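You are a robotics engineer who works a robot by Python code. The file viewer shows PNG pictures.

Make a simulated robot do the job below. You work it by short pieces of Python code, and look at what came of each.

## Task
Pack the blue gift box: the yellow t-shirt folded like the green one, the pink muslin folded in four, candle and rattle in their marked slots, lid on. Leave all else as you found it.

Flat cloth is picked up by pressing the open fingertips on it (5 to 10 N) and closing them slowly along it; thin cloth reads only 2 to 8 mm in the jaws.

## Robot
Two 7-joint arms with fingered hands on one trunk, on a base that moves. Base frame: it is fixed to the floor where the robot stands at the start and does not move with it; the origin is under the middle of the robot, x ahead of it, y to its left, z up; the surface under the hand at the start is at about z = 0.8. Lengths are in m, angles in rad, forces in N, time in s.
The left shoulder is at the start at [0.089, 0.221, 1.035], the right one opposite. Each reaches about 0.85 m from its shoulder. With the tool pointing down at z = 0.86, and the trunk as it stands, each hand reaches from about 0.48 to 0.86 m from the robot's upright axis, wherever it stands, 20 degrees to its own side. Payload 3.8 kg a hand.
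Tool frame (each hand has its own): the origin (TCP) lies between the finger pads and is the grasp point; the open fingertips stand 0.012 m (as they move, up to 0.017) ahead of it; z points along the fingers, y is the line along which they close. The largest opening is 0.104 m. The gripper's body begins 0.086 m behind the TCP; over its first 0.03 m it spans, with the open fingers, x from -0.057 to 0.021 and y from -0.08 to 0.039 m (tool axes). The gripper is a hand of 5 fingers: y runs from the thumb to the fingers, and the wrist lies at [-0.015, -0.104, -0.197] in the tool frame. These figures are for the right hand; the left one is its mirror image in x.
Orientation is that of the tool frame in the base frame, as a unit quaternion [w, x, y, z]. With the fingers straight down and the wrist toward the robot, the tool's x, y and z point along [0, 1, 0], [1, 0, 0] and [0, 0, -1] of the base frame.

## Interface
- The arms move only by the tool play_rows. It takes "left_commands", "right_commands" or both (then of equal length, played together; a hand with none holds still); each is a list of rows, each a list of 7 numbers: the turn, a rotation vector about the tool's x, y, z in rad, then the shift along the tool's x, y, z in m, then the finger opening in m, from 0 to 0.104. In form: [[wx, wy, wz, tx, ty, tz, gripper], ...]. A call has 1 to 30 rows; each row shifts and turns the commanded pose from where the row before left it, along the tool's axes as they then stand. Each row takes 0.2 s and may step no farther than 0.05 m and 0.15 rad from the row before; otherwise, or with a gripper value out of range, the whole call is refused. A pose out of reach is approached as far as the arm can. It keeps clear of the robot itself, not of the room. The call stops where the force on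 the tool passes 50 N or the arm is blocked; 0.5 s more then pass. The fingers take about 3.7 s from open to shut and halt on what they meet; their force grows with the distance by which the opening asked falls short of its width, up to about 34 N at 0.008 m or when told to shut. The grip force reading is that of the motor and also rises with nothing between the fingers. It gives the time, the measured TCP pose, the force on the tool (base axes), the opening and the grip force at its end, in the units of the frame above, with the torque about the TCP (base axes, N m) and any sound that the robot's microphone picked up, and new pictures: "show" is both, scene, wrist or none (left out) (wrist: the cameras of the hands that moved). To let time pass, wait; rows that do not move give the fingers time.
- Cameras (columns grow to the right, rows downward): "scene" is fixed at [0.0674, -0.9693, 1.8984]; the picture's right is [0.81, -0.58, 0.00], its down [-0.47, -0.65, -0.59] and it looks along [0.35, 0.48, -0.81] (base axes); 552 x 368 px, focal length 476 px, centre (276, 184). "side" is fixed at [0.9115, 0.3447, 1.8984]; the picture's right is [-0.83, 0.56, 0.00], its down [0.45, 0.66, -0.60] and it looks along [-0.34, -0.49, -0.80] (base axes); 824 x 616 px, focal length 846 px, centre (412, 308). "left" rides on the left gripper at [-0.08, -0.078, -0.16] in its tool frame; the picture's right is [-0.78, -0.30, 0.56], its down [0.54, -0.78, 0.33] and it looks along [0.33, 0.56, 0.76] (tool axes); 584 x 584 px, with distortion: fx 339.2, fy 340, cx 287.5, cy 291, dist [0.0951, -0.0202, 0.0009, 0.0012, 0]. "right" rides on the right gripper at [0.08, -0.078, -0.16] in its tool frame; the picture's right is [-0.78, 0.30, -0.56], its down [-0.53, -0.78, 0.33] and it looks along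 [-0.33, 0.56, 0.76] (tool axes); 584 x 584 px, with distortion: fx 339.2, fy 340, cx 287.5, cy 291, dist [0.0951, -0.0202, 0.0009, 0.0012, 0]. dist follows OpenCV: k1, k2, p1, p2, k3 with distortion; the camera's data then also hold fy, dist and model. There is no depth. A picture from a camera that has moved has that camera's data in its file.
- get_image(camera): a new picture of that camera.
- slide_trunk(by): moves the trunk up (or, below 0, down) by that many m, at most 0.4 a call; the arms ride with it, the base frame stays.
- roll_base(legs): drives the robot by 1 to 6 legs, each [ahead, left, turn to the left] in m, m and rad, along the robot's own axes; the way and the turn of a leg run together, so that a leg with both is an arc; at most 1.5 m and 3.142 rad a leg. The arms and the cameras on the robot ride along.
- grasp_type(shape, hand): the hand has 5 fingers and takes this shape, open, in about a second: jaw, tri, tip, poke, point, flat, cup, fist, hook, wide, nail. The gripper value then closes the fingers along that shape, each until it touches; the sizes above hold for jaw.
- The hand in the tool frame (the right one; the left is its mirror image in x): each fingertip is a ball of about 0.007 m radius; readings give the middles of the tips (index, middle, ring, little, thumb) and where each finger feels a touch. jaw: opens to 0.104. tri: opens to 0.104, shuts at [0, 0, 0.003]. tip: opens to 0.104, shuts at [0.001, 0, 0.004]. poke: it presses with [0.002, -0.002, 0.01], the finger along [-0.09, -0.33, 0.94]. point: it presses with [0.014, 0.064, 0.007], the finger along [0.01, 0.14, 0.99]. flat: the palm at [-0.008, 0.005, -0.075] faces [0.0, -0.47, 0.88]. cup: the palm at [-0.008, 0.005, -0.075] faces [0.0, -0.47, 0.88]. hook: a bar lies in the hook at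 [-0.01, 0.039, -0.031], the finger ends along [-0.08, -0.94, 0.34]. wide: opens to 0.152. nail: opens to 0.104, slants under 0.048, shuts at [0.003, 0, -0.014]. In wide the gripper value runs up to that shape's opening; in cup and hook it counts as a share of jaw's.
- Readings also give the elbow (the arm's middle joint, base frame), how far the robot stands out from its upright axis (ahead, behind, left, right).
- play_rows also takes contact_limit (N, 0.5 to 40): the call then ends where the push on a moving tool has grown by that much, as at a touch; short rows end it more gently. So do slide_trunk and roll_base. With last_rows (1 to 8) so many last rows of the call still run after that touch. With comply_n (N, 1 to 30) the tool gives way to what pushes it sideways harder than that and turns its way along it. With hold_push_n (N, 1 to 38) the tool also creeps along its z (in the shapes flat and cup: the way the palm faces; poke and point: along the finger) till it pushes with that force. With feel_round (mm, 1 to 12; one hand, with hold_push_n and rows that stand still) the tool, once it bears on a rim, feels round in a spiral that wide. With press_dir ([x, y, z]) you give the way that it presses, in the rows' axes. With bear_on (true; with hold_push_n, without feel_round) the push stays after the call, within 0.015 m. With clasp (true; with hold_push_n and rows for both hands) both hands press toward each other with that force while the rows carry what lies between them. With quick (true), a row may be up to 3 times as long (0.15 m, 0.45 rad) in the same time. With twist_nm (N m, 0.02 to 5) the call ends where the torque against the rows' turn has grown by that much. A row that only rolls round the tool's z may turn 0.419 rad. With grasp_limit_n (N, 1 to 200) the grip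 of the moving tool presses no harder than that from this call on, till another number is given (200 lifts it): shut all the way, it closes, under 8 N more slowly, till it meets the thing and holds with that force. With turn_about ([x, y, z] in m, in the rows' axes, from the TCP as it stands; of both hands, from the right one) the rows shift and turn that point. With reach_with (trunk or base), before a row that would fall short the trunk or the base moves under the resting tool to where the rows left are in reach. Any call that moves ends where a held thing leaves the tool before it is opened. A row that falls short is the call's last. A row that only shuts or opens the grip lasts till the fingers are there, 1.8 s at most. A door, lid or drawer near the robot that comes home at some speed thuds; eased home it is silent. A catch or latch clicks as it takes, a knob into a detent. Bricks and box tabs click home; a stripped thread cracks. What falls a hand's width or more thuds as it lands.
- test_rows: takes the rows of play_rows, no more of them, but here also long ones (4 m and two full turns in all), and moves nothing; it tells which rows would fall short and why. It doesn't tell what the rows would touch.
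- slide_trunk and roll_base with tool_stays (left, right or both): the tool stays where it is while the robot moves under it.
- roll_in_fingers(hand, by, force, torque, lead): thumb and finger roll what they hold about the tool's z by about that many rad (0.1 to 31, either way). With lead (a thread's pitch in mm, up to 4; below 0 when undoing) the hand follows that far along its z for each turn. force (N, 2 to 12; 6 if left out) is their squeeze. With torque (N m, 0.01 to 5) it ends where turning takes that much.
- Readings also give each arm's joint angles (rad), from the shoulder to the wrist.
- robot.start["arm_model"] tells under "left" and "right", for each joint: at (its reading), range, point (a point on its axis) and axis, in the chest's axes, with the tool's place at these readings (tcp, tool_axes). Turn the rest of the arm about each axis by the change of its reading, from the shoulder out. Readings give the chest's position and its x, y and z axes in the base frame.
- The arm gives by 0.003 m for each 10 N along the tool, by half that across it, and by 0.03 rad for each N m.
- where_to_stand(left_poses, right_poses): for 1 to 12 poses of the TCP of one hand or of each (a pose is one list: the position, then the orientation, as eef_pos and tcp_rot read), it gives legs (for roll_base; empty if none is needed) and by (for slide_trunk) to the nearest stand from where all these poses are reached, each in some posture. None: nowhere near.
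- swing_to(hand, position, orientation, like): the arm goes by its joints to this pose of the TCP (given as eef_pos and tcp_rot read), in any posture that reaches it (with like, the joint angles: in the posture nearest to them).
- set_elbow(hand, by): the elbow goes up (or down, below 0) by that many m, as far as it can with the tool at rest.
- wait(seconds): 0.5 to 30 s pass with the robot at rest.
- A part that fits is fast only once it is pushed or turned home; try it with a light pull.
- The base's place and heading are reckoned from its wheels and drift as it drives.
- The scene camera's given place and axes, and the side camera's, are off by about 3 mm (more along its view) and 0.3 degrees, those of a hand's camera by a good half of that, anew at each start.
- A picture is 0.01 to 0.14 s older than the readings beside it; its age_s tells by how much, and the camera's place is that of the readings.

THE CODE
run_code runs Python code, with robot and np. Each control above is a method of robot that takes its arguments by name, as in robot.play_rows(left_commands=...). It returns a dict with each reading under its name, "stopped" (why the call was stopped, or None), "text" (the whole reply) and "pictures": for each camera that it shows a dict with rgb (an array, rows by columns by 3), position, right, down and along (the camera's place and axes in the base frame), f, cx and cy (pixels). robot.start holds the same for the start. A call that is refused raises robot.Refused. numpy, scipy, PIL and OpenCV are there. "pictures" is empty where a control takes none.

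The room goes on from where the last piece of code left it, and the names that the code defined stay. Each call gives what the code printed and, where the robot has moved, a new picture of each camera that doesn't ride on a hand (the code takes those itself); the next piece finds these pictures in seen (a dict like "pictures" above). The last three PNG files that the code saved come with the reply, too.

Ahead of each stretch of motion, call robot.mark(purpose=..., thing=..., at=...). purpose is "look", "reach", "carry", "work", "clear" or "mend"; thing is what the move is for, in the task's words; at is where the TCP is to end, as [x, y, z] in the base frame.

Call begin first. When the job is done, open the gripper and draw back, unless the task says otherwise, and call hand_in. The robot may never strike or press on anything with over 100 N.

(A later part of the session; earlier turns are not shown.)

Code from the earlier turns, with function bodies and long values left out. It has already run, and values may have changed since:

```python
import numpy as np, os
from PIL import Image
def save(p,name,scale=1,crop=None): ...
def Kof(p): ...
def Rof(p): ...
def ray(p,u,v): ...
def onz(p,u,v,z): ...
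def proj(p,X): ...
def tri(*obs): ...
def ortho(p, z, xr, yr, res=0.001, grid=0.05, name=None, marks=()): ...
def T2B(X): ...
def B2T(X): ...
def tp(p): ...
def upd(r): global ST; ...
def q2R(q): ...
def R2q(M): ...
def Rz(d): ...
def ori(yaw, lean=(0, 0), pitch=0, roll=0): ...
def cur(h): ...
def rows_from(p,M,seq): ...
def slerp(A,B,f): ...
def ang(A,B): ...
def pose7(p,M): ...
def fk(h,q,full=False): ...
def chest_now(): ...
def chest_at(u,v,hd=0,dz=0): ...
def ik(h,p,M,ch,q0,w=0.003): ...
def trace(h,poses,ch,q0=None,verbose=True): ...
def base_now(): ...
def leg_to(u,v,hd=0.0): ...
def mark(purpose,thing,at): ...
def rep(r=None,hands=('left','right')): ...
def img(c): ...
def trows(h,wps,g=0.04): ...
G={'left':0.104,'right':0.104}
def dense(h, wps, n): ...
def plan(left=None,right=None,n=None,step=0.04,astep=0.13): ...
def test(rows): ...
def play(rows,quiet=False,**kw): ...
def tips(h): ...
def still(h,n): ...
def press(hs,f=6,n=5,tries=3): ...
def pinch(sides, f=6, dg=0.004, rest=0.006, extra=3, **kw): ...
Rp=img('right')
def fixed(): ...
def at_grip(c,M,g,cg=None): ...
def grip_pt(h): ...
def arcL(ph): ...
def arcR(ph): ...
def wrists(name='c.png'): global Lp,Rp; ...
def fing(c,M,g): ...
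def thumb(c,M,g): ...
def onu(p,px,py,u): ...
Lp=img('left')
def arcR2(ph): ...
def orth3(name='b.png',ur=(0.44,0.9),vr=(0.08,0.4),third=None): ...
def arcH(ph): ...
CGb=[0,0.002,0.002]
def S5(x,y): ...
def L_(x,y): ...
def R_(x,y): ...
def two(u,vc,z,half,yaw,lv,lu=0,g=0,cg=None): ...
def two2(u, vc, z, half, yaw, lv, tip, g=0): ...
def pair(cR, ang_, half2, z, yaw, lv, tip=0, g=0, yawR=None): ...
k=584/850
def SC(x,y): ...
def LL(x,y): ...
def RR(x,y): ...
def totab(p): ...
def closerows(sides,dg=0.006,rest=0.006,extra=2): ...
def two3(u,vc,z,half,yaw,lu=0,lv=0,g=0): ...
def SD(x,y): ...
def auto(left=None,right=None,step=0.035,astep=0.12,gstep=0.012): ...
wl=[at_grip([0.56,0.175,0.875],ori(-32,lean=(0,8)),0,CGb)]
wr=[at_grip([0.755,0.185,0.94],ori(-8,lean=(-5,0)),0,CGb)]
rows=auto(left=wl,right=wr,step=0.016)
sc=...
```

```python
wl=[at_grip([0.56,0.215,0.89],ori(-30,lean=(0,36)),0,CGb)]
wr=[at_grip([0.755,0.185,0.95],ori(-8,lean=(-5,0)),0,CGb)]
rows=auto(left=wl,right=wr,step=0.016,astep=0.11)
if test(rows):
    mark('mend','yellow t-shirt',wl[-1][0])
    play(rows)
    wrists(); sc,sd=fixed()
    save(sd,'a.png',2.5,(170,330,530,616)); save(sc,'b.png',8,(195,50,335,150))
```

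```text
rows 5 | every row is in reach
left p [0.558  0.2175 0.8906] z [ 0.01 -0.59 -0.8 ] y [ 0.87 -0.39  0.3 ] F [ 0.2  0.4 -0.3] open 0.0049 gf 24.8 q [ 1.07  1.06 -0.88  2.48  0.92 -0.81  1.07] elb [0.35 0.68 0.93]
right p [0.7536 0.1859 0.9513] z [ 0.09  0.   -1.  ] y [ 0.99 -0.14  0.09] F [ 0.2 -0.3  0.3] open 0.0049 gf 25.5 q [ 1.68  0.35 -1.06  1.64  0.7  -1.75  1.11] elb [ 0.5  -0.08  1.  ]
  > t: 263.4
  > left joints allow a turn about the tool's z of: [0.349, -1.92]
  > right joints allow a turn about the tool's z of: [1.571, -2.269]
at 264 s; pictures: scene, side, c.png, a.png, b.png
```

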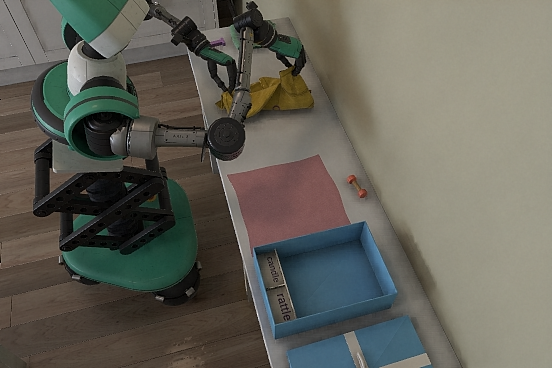

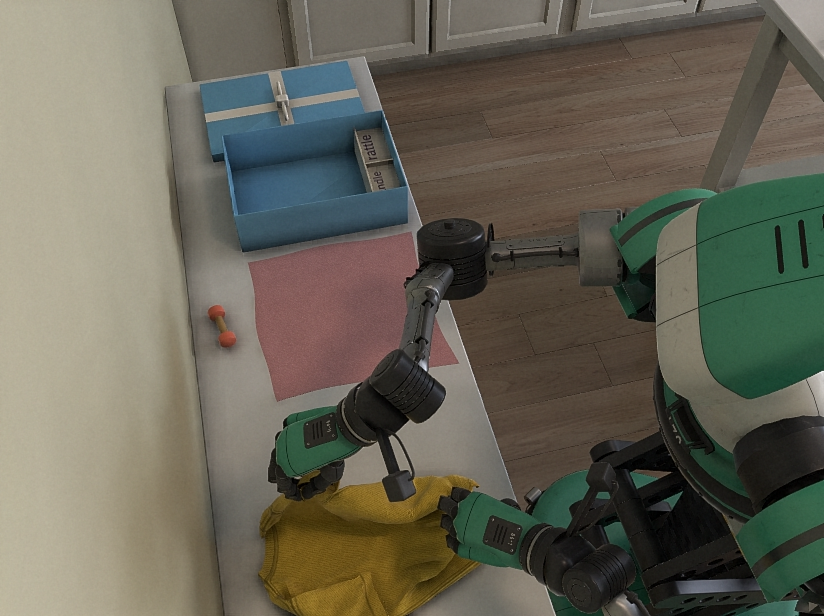

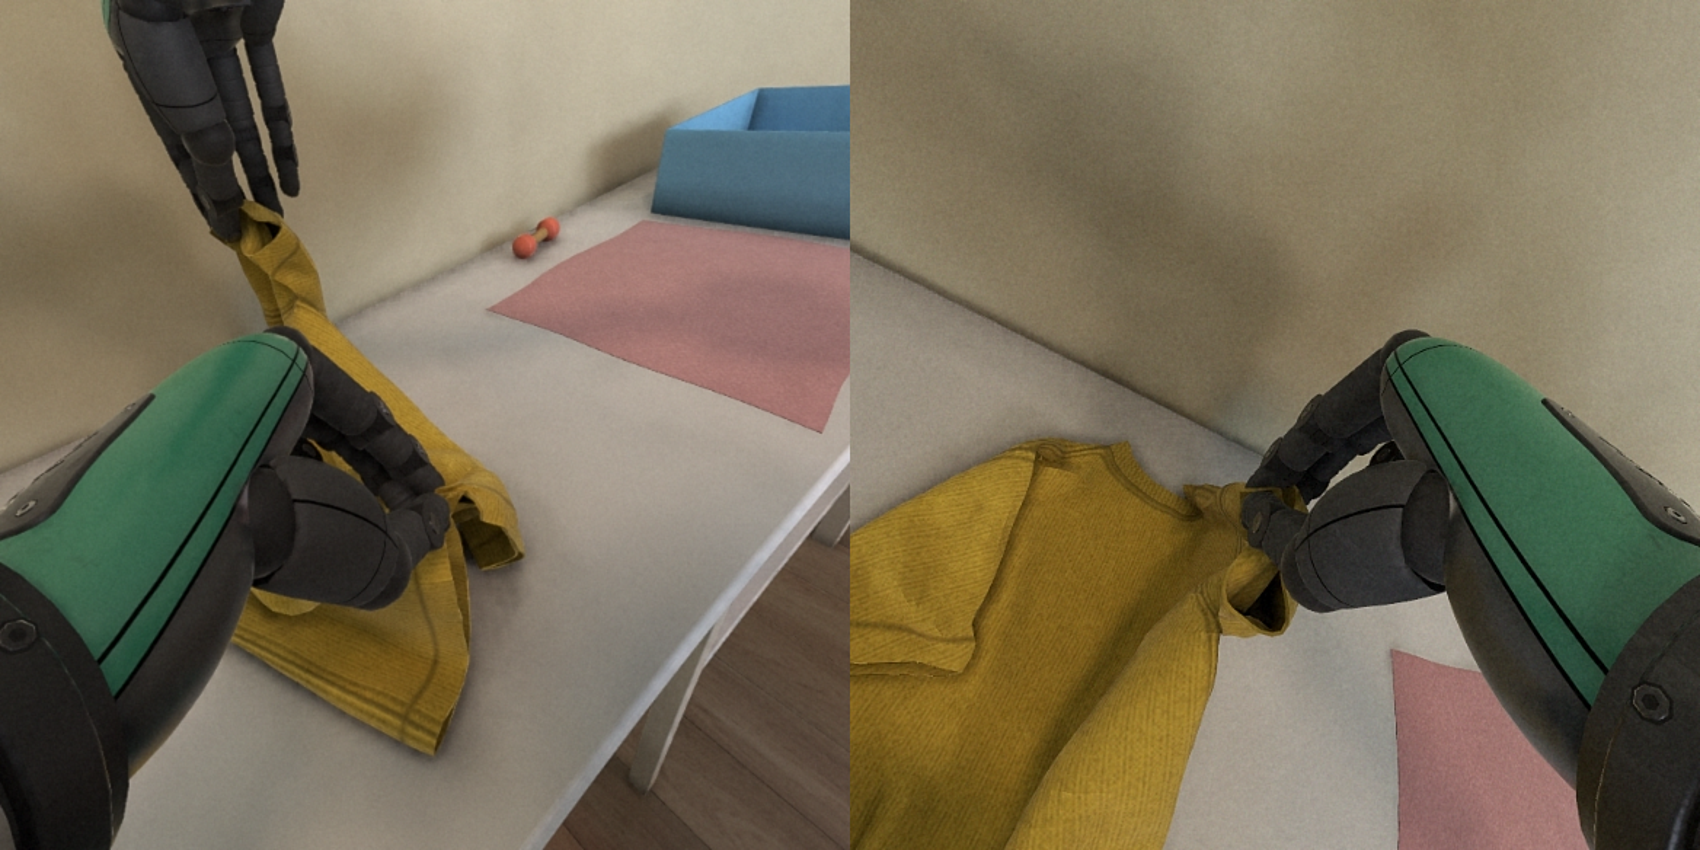

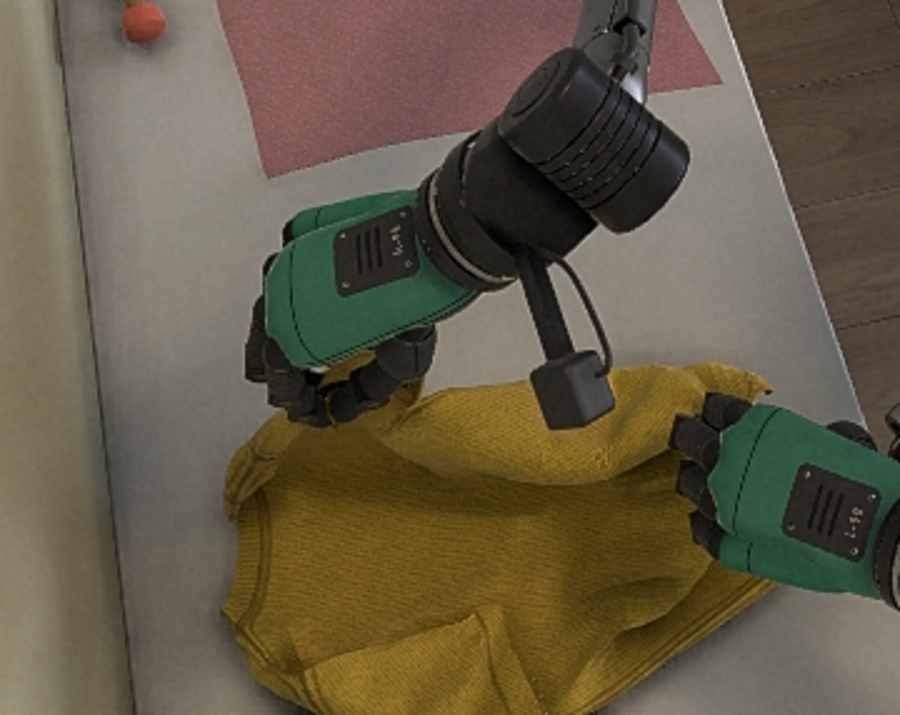

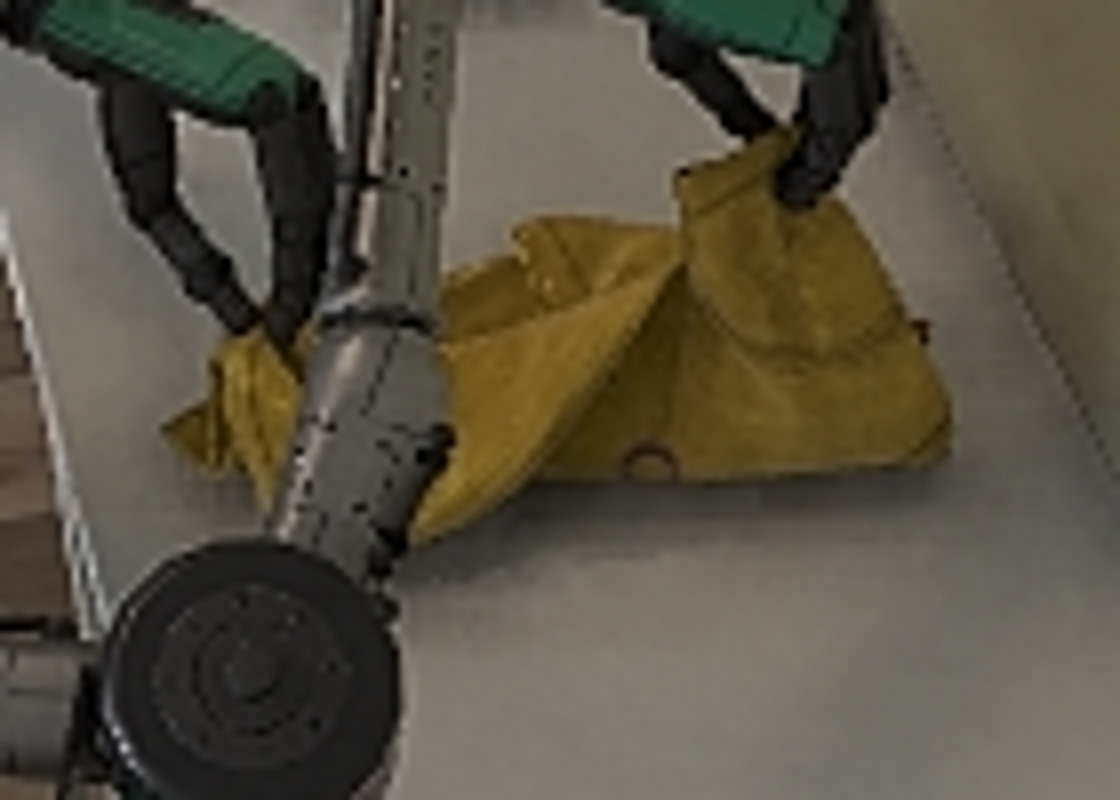

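```python
wl=[at_grip([0.562,0.225,0.922],ori(-30,lean=(0,36)),0,CGb)]
wr=[at_grip([0.755,0.165,0.955],ori(-8,lean=(-5,0)),0,CGb)]
rows=auto(left=wl,right=wr,step=0.016,astep=0.11)
if test(rows):
    mark('mend','yellow t-shirt',wl[-1][0])
    play(rows)
    wrists(); sc,sd=fixed()
    save(sd,'a.png',2.5,(170,330,530,616)); save(sc,'b.png',8,(195,50,335,150))
```

```text
rows 3 | every row is in reach
left p [0.5603 0.2267 0.9233] z [ 0.   -0.59 -0.81] y [ 0.87 -0.4   0.3 ] F [ 0.3  0.1 -0.6] open 0.0049 gf 25.1 q [ 1.15  1.08 -0.82  2.48  1.08 -0.86  1.03] elb [0.35 0.69 0.95]
right p [0.7527 0.1654 0.9574] z [ 0.09 -0.   -1.  ] y [ 0.99 -0.13  0.09] F [-0.1  0.2  0.4] open 0.0049 gf 25.4 q [ 1.68  0.4  -1.04  1.67  0.72 -1.76  1.08] elb [ 0.49 -0.1   1.  ]
  > t: 264.6
  > left joints allow a turn about the tool's z of: [3.84, -1.92]
  > right joints allow a turn about the tool's z of: [1.745, -2.443]
at 265 s; pictures: scene, side, c.png, a.png, b.png
```

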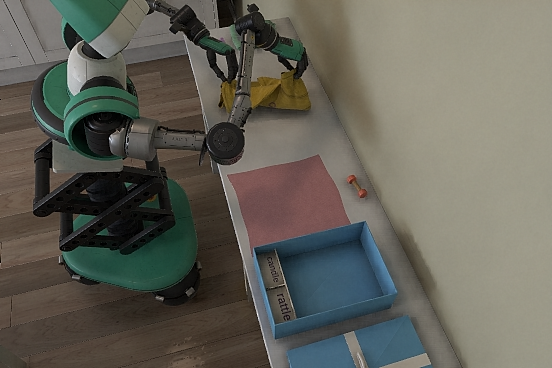

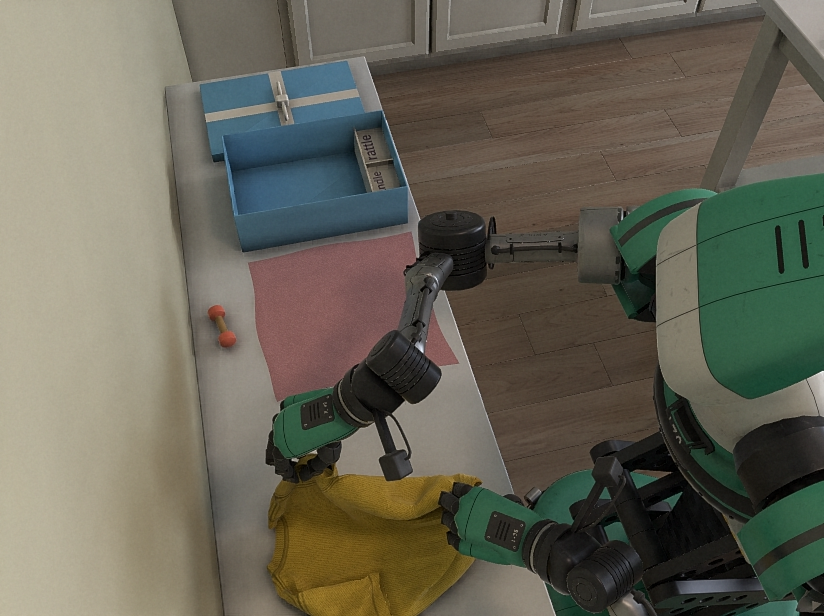

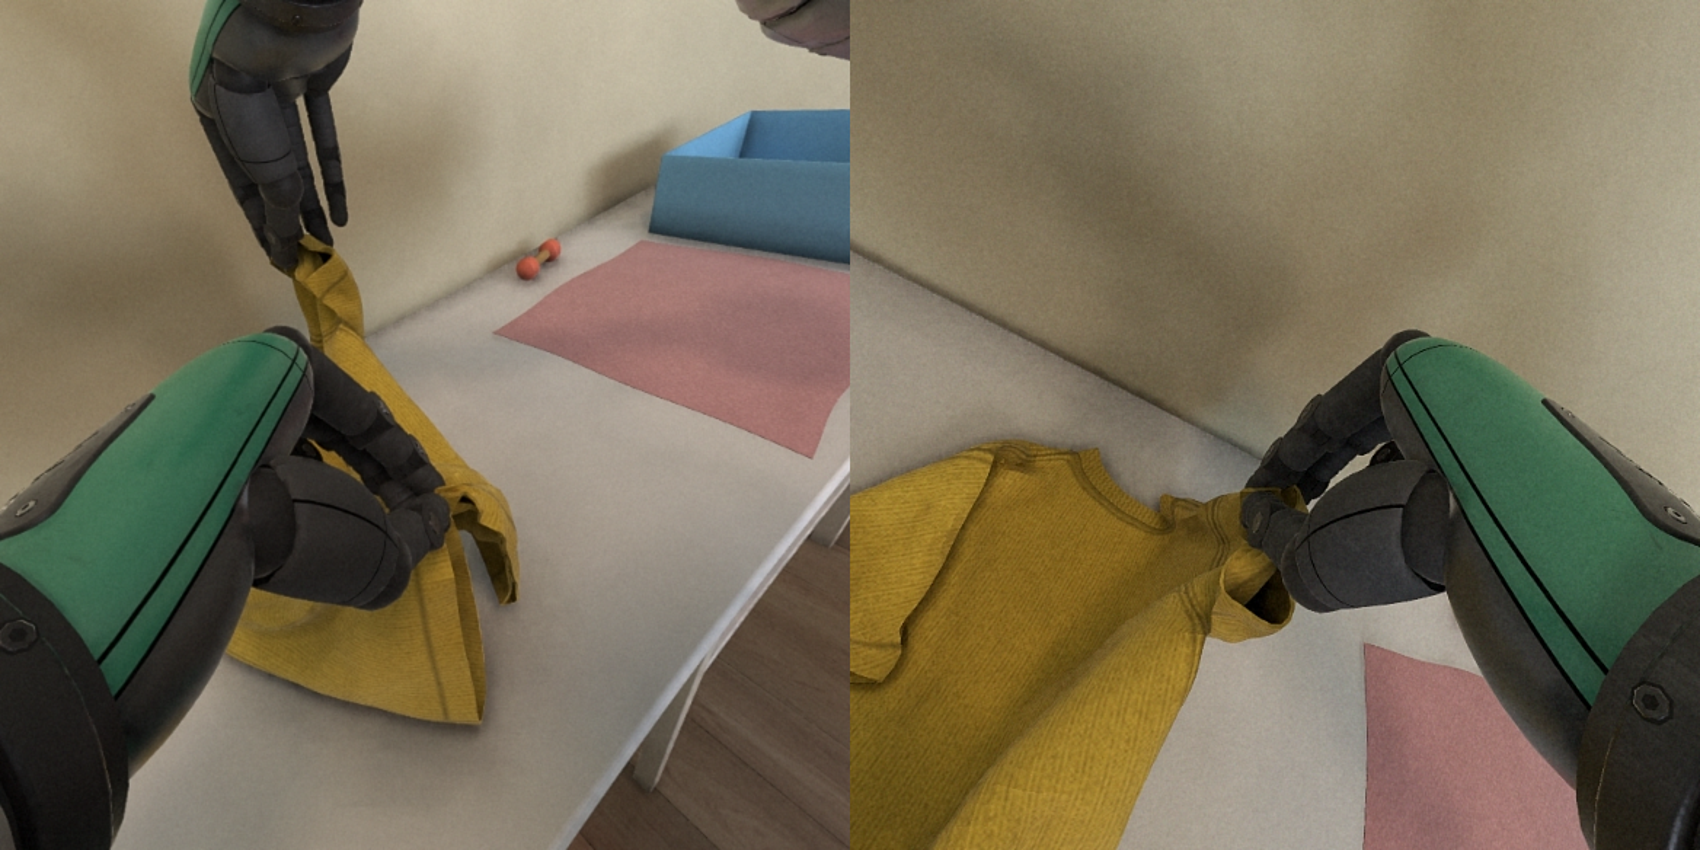

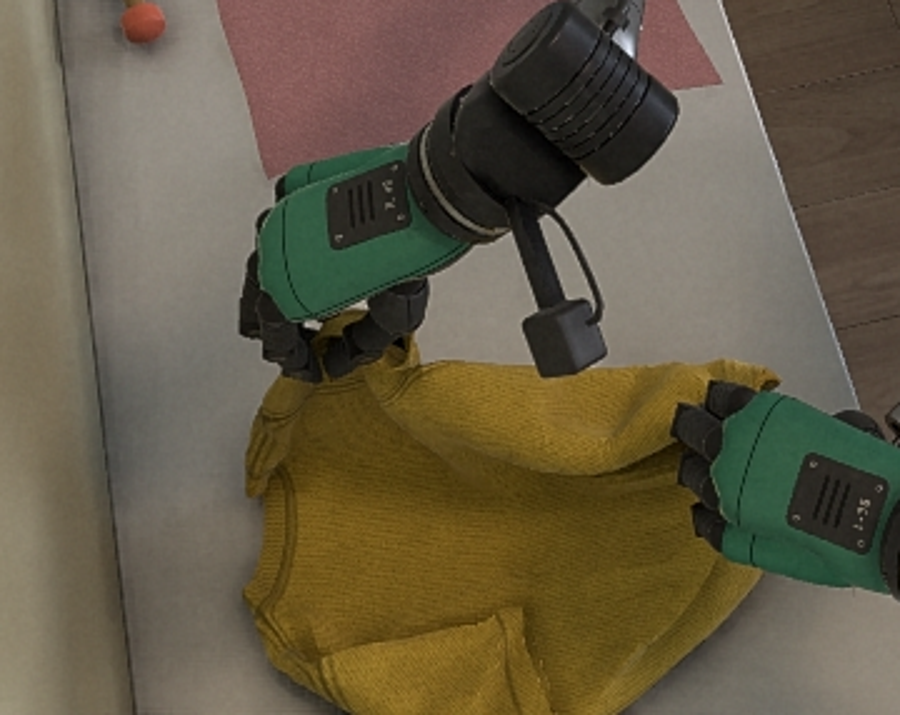

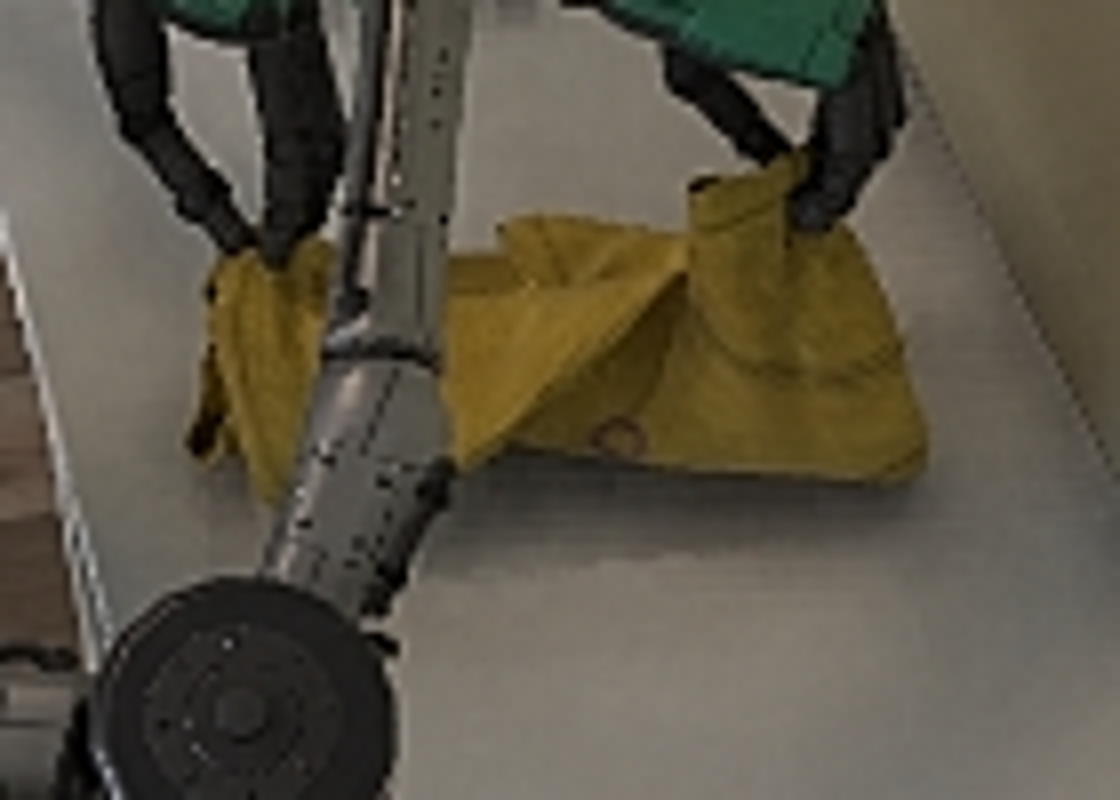

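```python
wl=[at_grip([0.56,0.135,0.925],ori(-30,lean=(0,22)),0,CGb),at_grip([0.556,0.155,0.897],ori(-30,lean=(0,22)),0,CGb),at_grip([0.552,0.178,0.872],ori(-30,lean=(0,20)),0,CGb)]
wr=[at_grip([0.755,0.145,0.95],ori(-8,lean=(-5,0)),0,CGb),at_grip([0.753,0.135,0.94],ori(-8,lean=(-5,0)),0,CGb),at_grip([0.75,0.125,0.93],ori(-8,lean=(-5,0)),0,CGb)]
rows=auto(left=wl,right=wr,step=0.018,astep=0.11)
if test(rows):
    mark('mend','yellow t-shirt',wl[-1][0])
    play(rows)
    wrists(); sc,sd=fixed()
    save(sd,'a.png',2.5,(170,330,530,616)); save(sc,'b.png',8,(195,50,335,150))
```

```text
rows 9 | every row is in reach
left p [0.5494 0.1797 0.8727] z [-0.01 -0.34 -0.94] y [ 0.86 -0.48  0.16] F [ 0.1  0.  -0.1] open 0.0049 gf 25.2 q [ 1.33  0.75 -1.08  2.41  0.84 -1.26  1.11] elb [0.43 0.62 0.93]
right p [0.7476 0.1257 0.9318] z [ 0.09  0.   -1.  ] y [ 0.99 -0.14  0.09] F [0.  0.  0.6] open 0.0049 gf 25.5 q [ 1.59  0.53 -1.01  1.78  0.72 -1.71  1.07] elb [ 0.47 -0.13  0.98]
  > t: 267.4
  > left joints allow a turn about the tool's z of: [2.967, -1.745]
  > right joints allow a turn about the tool's z of: [2.094, -2.618]
at 268 s; pictures: scene, side, c.png, a.png, b.png
```

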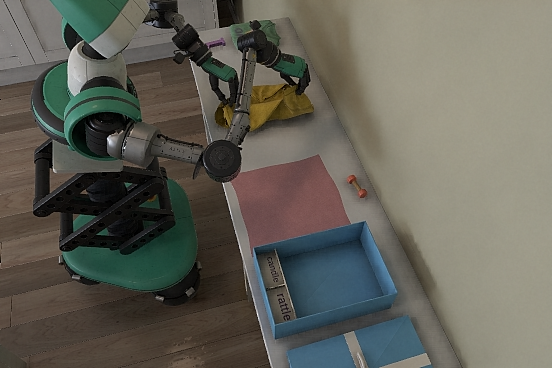

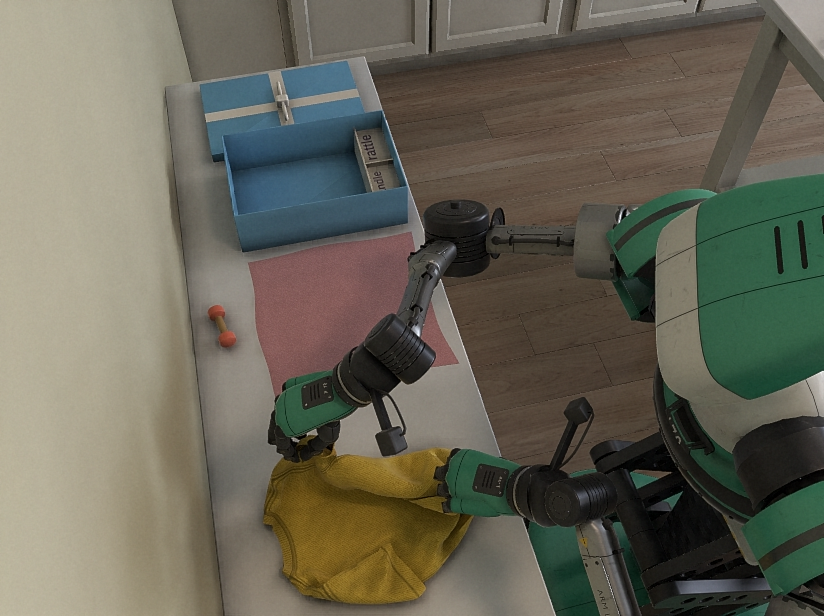

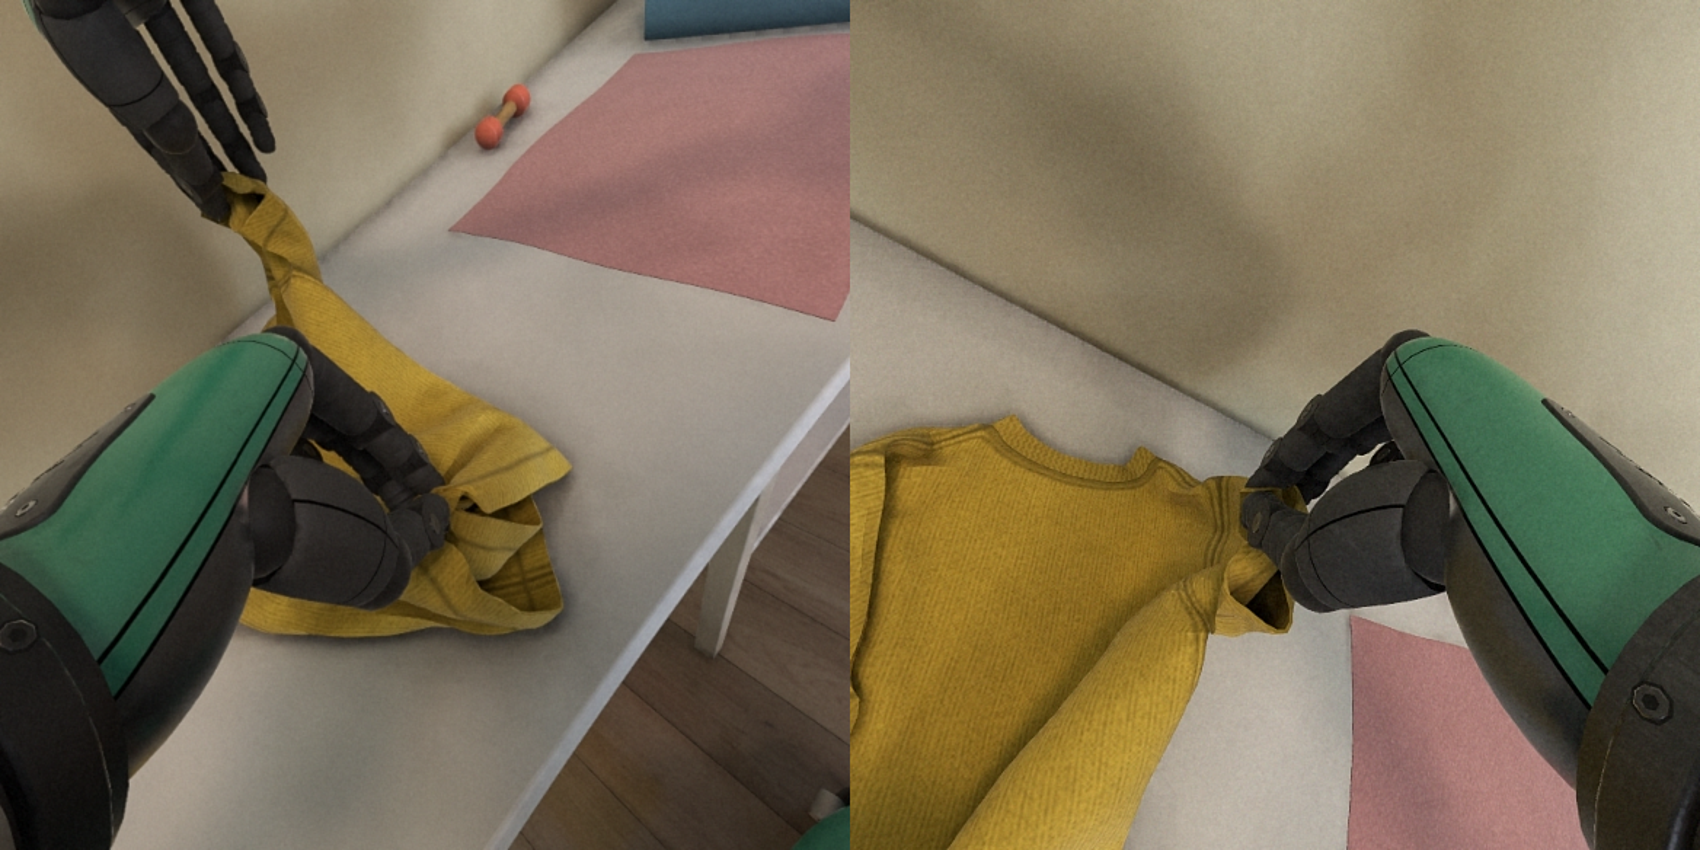

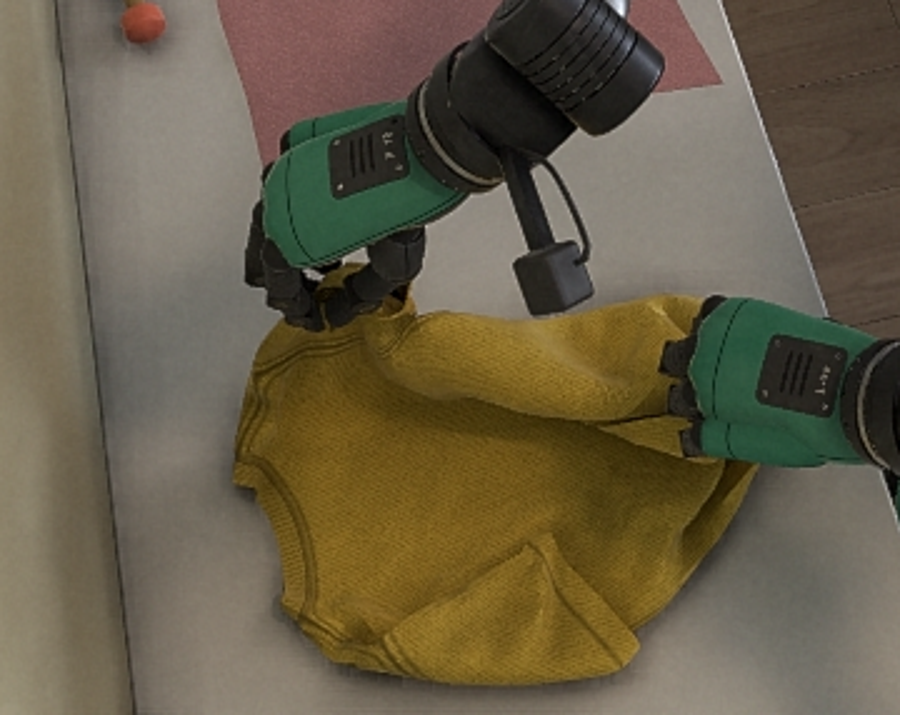

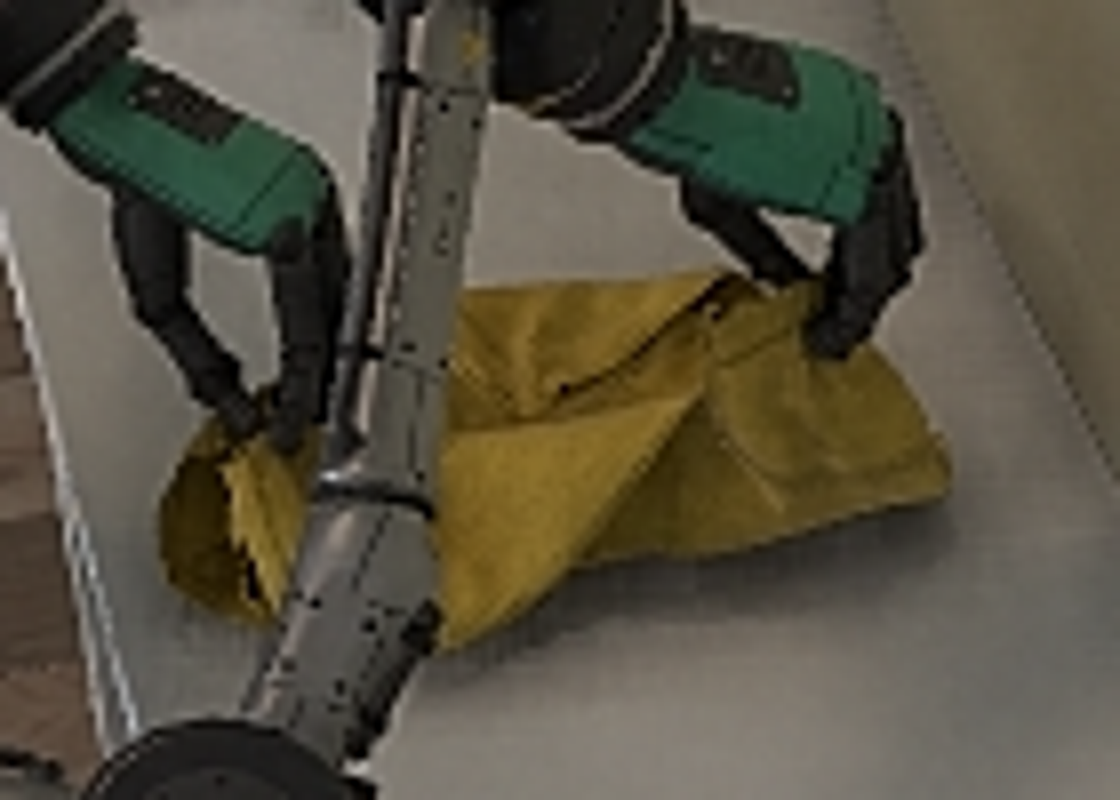

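```python
save(Lp,'a.png',6,(250,270,430,460))
for n_,xy in (('right tip',(571,468)),('seam',(553,565)),('left bend',(562,610)),('b',(520,632))): print(n_,onz(Lp,xy[0]*k,xy[1]*k,0.805),onz(Lp,xy[0]*k,xy[1]*k,0.82))
print(tri(SD(232,483),RR(1146,448)),tri(SD(281,606),RR(1012,417)))
ims=[ortho(p,0.806,(0.47,0.89),(0.03,0.41),0.0007) for p in (sd,Lp,Rp)]
Image.fromarray(np.hstack(ims)).save('c.png')
```

```text
right tip [0.5486 0.1037 0.805 ] [0.5417 0.1104 0.82  ]
seam [0.5253 0.1511 0.805 ] [0.5199 0.1547 0.82  ]
left bend [0.5107 0.165  0.805 ] [0.5063 0.1677 0.82  ]
b [0.5189 0.184  0.805 ] [0.5139 0.1854 0.82  ]
(array([0.8244, 0.1456, 0.8044]), [0.0036, 0.0036]) (array([0.8096, 0.2201, 0.8031]), [0.0026, 0.0026])
at 268 s; pictures: a.png, c.png
```

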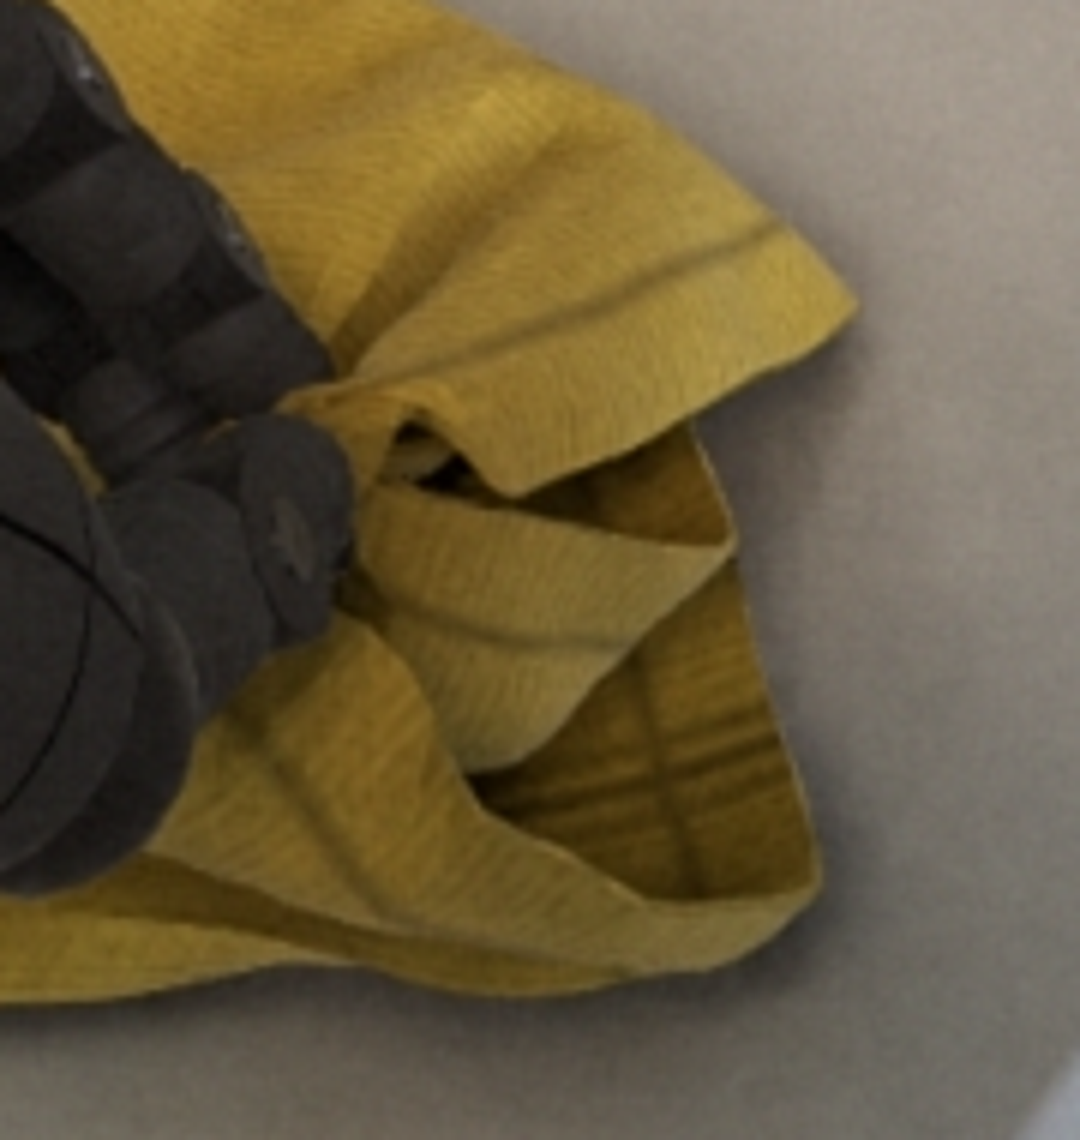

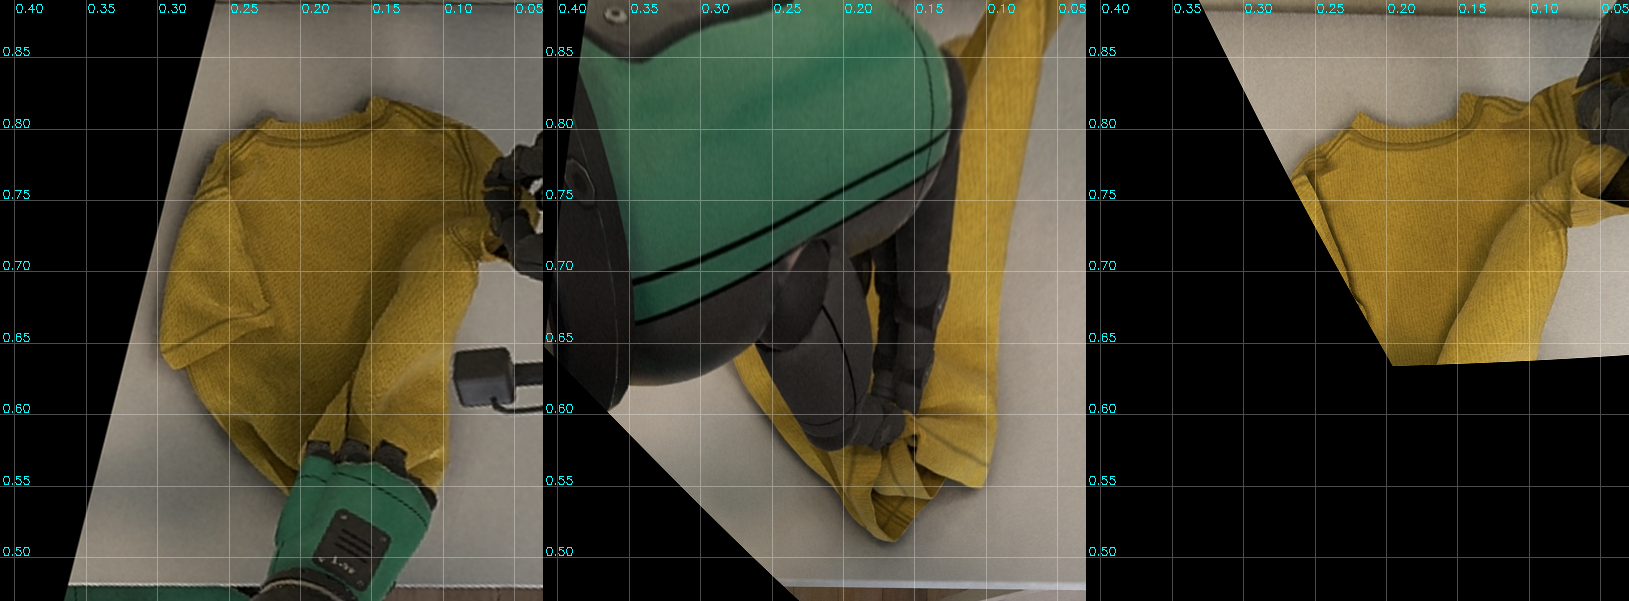

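```python
Mh=ori(-32,lean=(0,10))
wl=[at_grip([0.585,0.185,0.848],Mh,0,CGb),at_grip([0.587,0.186,0.85],Mh,0.03,CGb),at_grip([0.582,0.19,0.88],Mh,0.034,CGb),at_grip([0.555,0.20,0.90],ori(-50,lean=(0,8)),0.032,CGb)]
rows=auto(left=wl,step=0.02)
if test(rows):
    mark('mend','yellow t-shirt',wl[-1][0])
    play(rows)
    wrists(); sc,sd=fixed()
    save(sd,'a.png',2.5,(170,330,530,616)); save(sc,'b.png',8,(195,50,335,150))
```

```text
rows 9 | every row is in reach
left p [0.5542 0.202  0.9024] z [ 0.   -0.15 -0.99] y [ 0.64 -0.76  0.12] F [ 0.2  0.2 -0.5] open 0.0302 gf 0.0 q [ 1.47  0.76 -1.02  2.31  1.18 -1.27  0.62] elb [0.44 0.62 0.96]
  > t: 269.9
  > left joints allow a turn about the tool's z of: [2.269, -2.443]
at 270 s; pictures: scene, side, c.png, a.png, b.png
```

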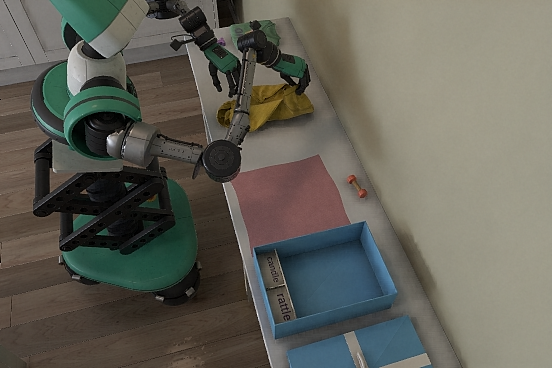

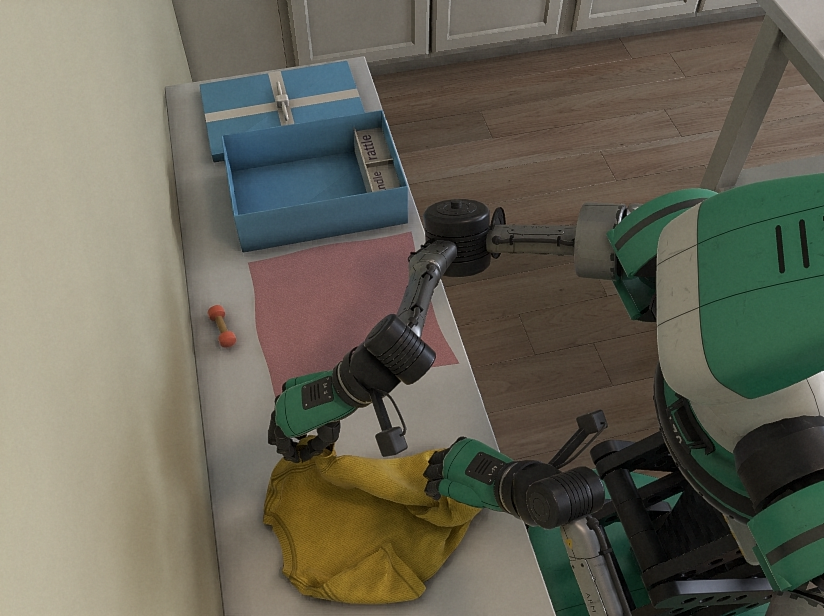

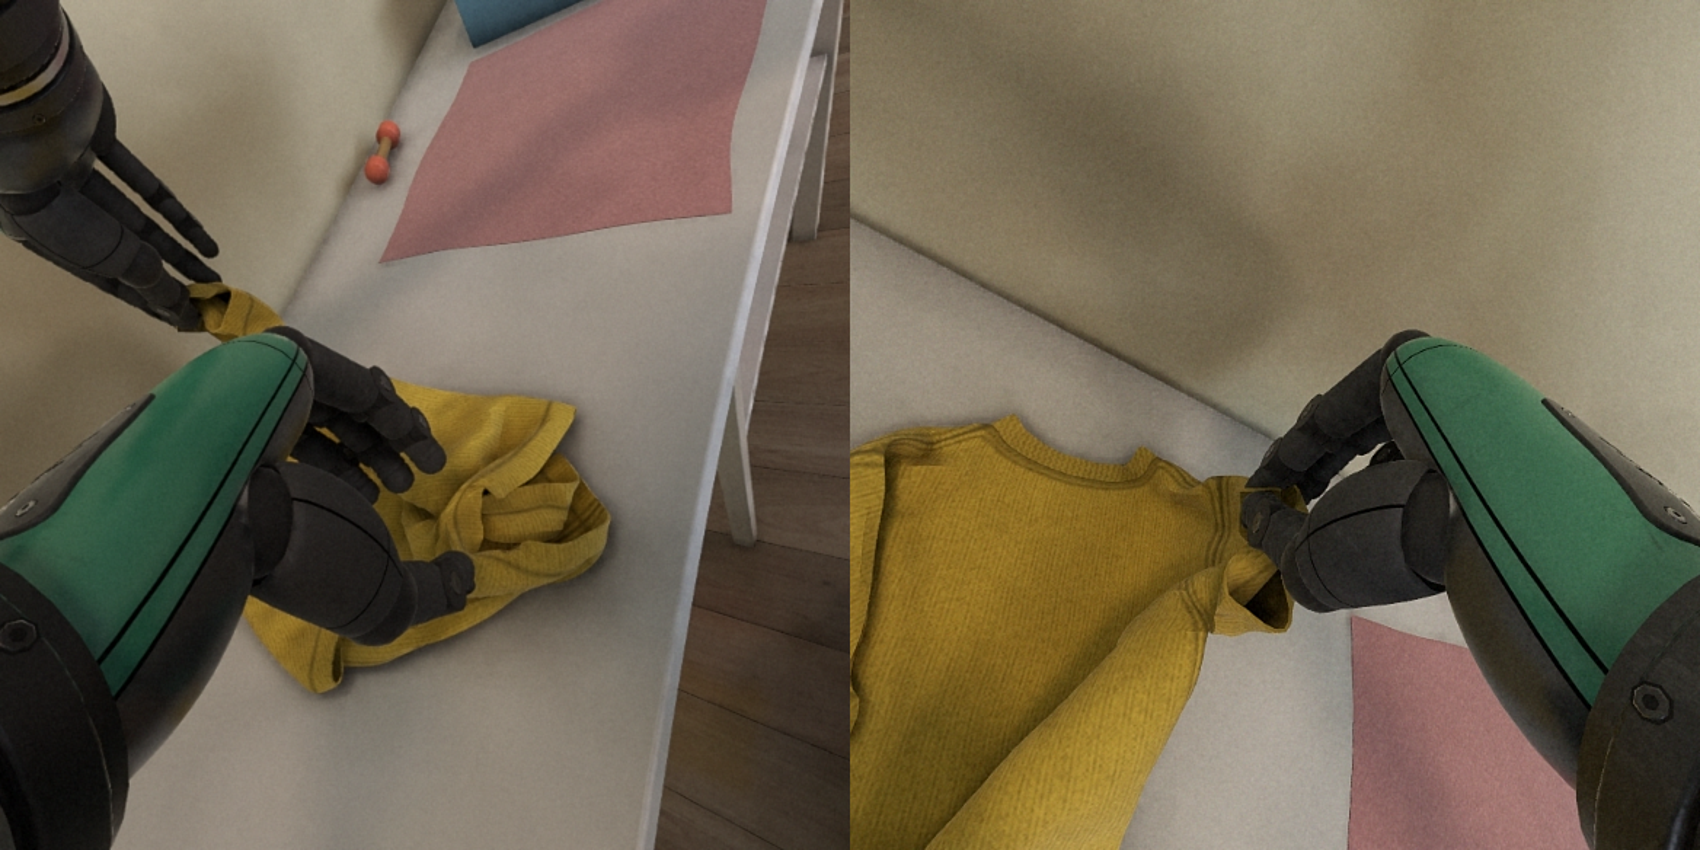

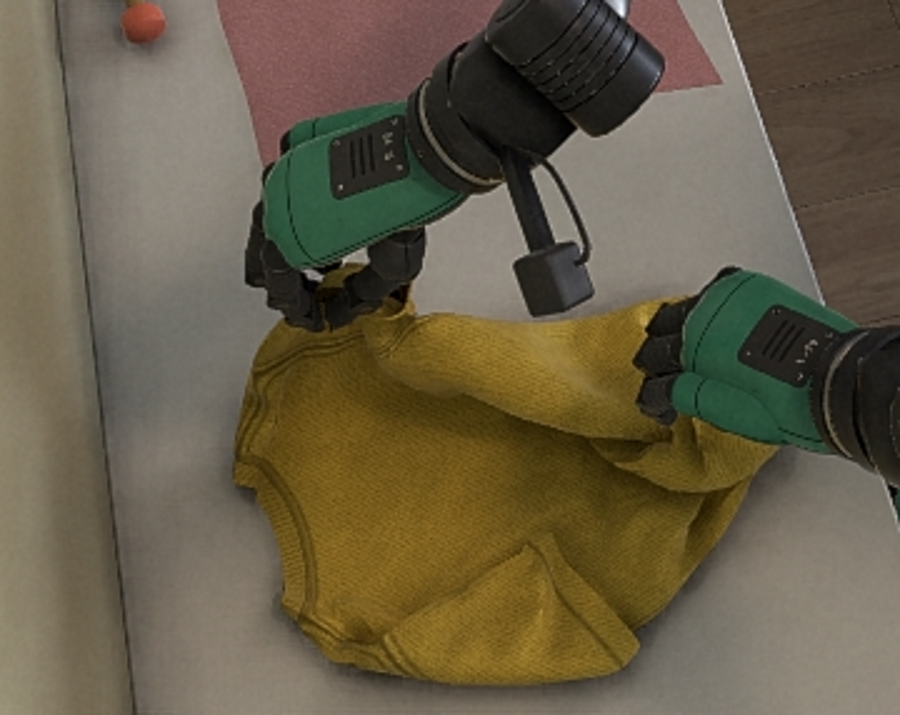

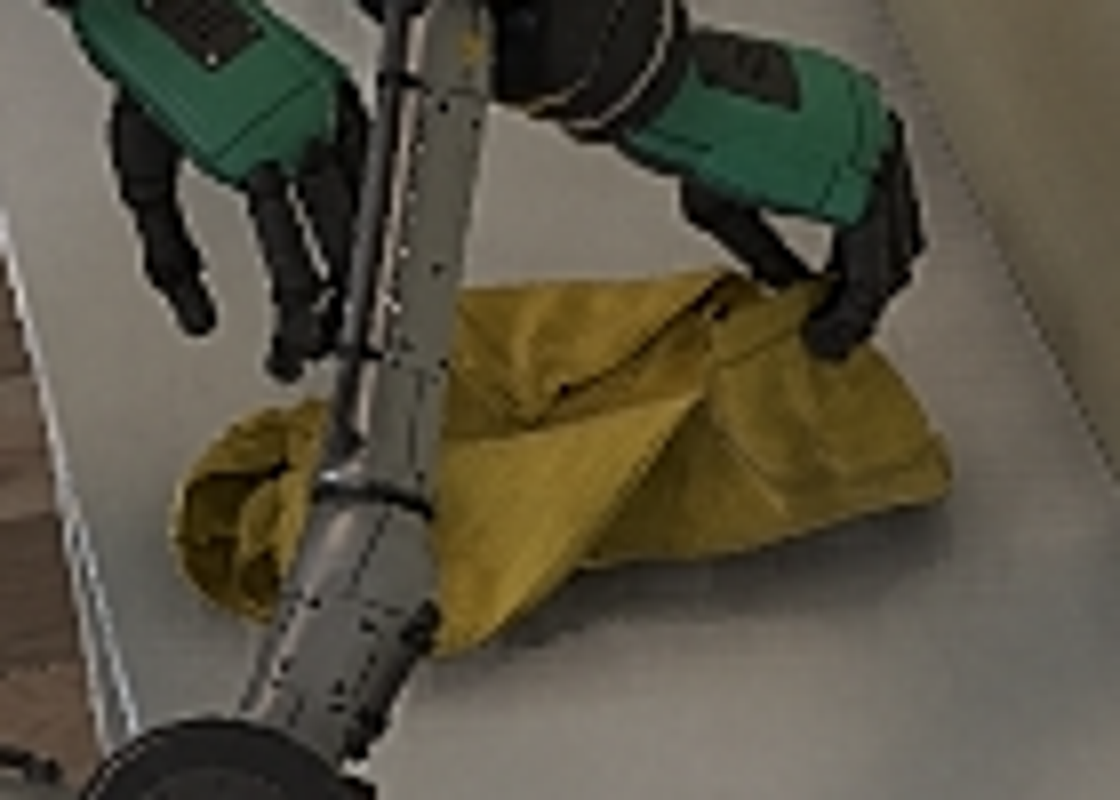

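```python
save(Lp,'a.png',7,(300,260,440,430))
for n_,xy in (('right tip',(575,406)),('seam',(598,508)),('bend',(611,520)),('wall top',(570,541)),('wall out',(590,570)),('inner',(578,484))): print(n_,[onz(Lp,xy[0]*k,xy[1]*k,z) for z in (0.805,0.82,0.835)])
print(tri(LL(611,520),(sc,195+172/8,50+520/8)), tri(LL(611,520),SD(778,452)))
```

```text
right tip [array([0.5515, 0.0987, 0.805 ]), array([0.5451, 0.1067, 0.82  ]), array([0.5387, 0.1147, 0.835 ])]
seam [array([0.5251, 0.1571, 0.805 ]), array([0.5202, 0.1616, 0.82  ]), array([0.5153, 0.1662, 0.835 ])]
bend [array([0.5177, 0.1619, 0.805 ]), array([0.5133, 0.1662, 0.82  ]), array([0.5088, 0.1705, 0.835 ])]
wall top [array([0.5347, 0.1772, 0.805 ]), array([0.5292, 0.1806, 0.82  ]), array([0.5238, 0.1839, 0.835 ])]
wall out [array([0.522 , 0.1886, 0.805 ]), array([0.5173, 0.1913, 0.82  ]), array([0.5126, 0.194 , 0.835 ])]
inner [array([0.538 , 0.1461, 0.805 ]), array([0.5324, 0.1513, 0.82  ]), array([0.5268, 0.1565, 0.835 ])]
(array([0.5049, 0.1713, 0.8386]), [0.0028, 0.0028]) (array([0.5253, 0.1679, 0.7605]), [0.0184, 0.0184])
at 270 s; pictures: a.png
```

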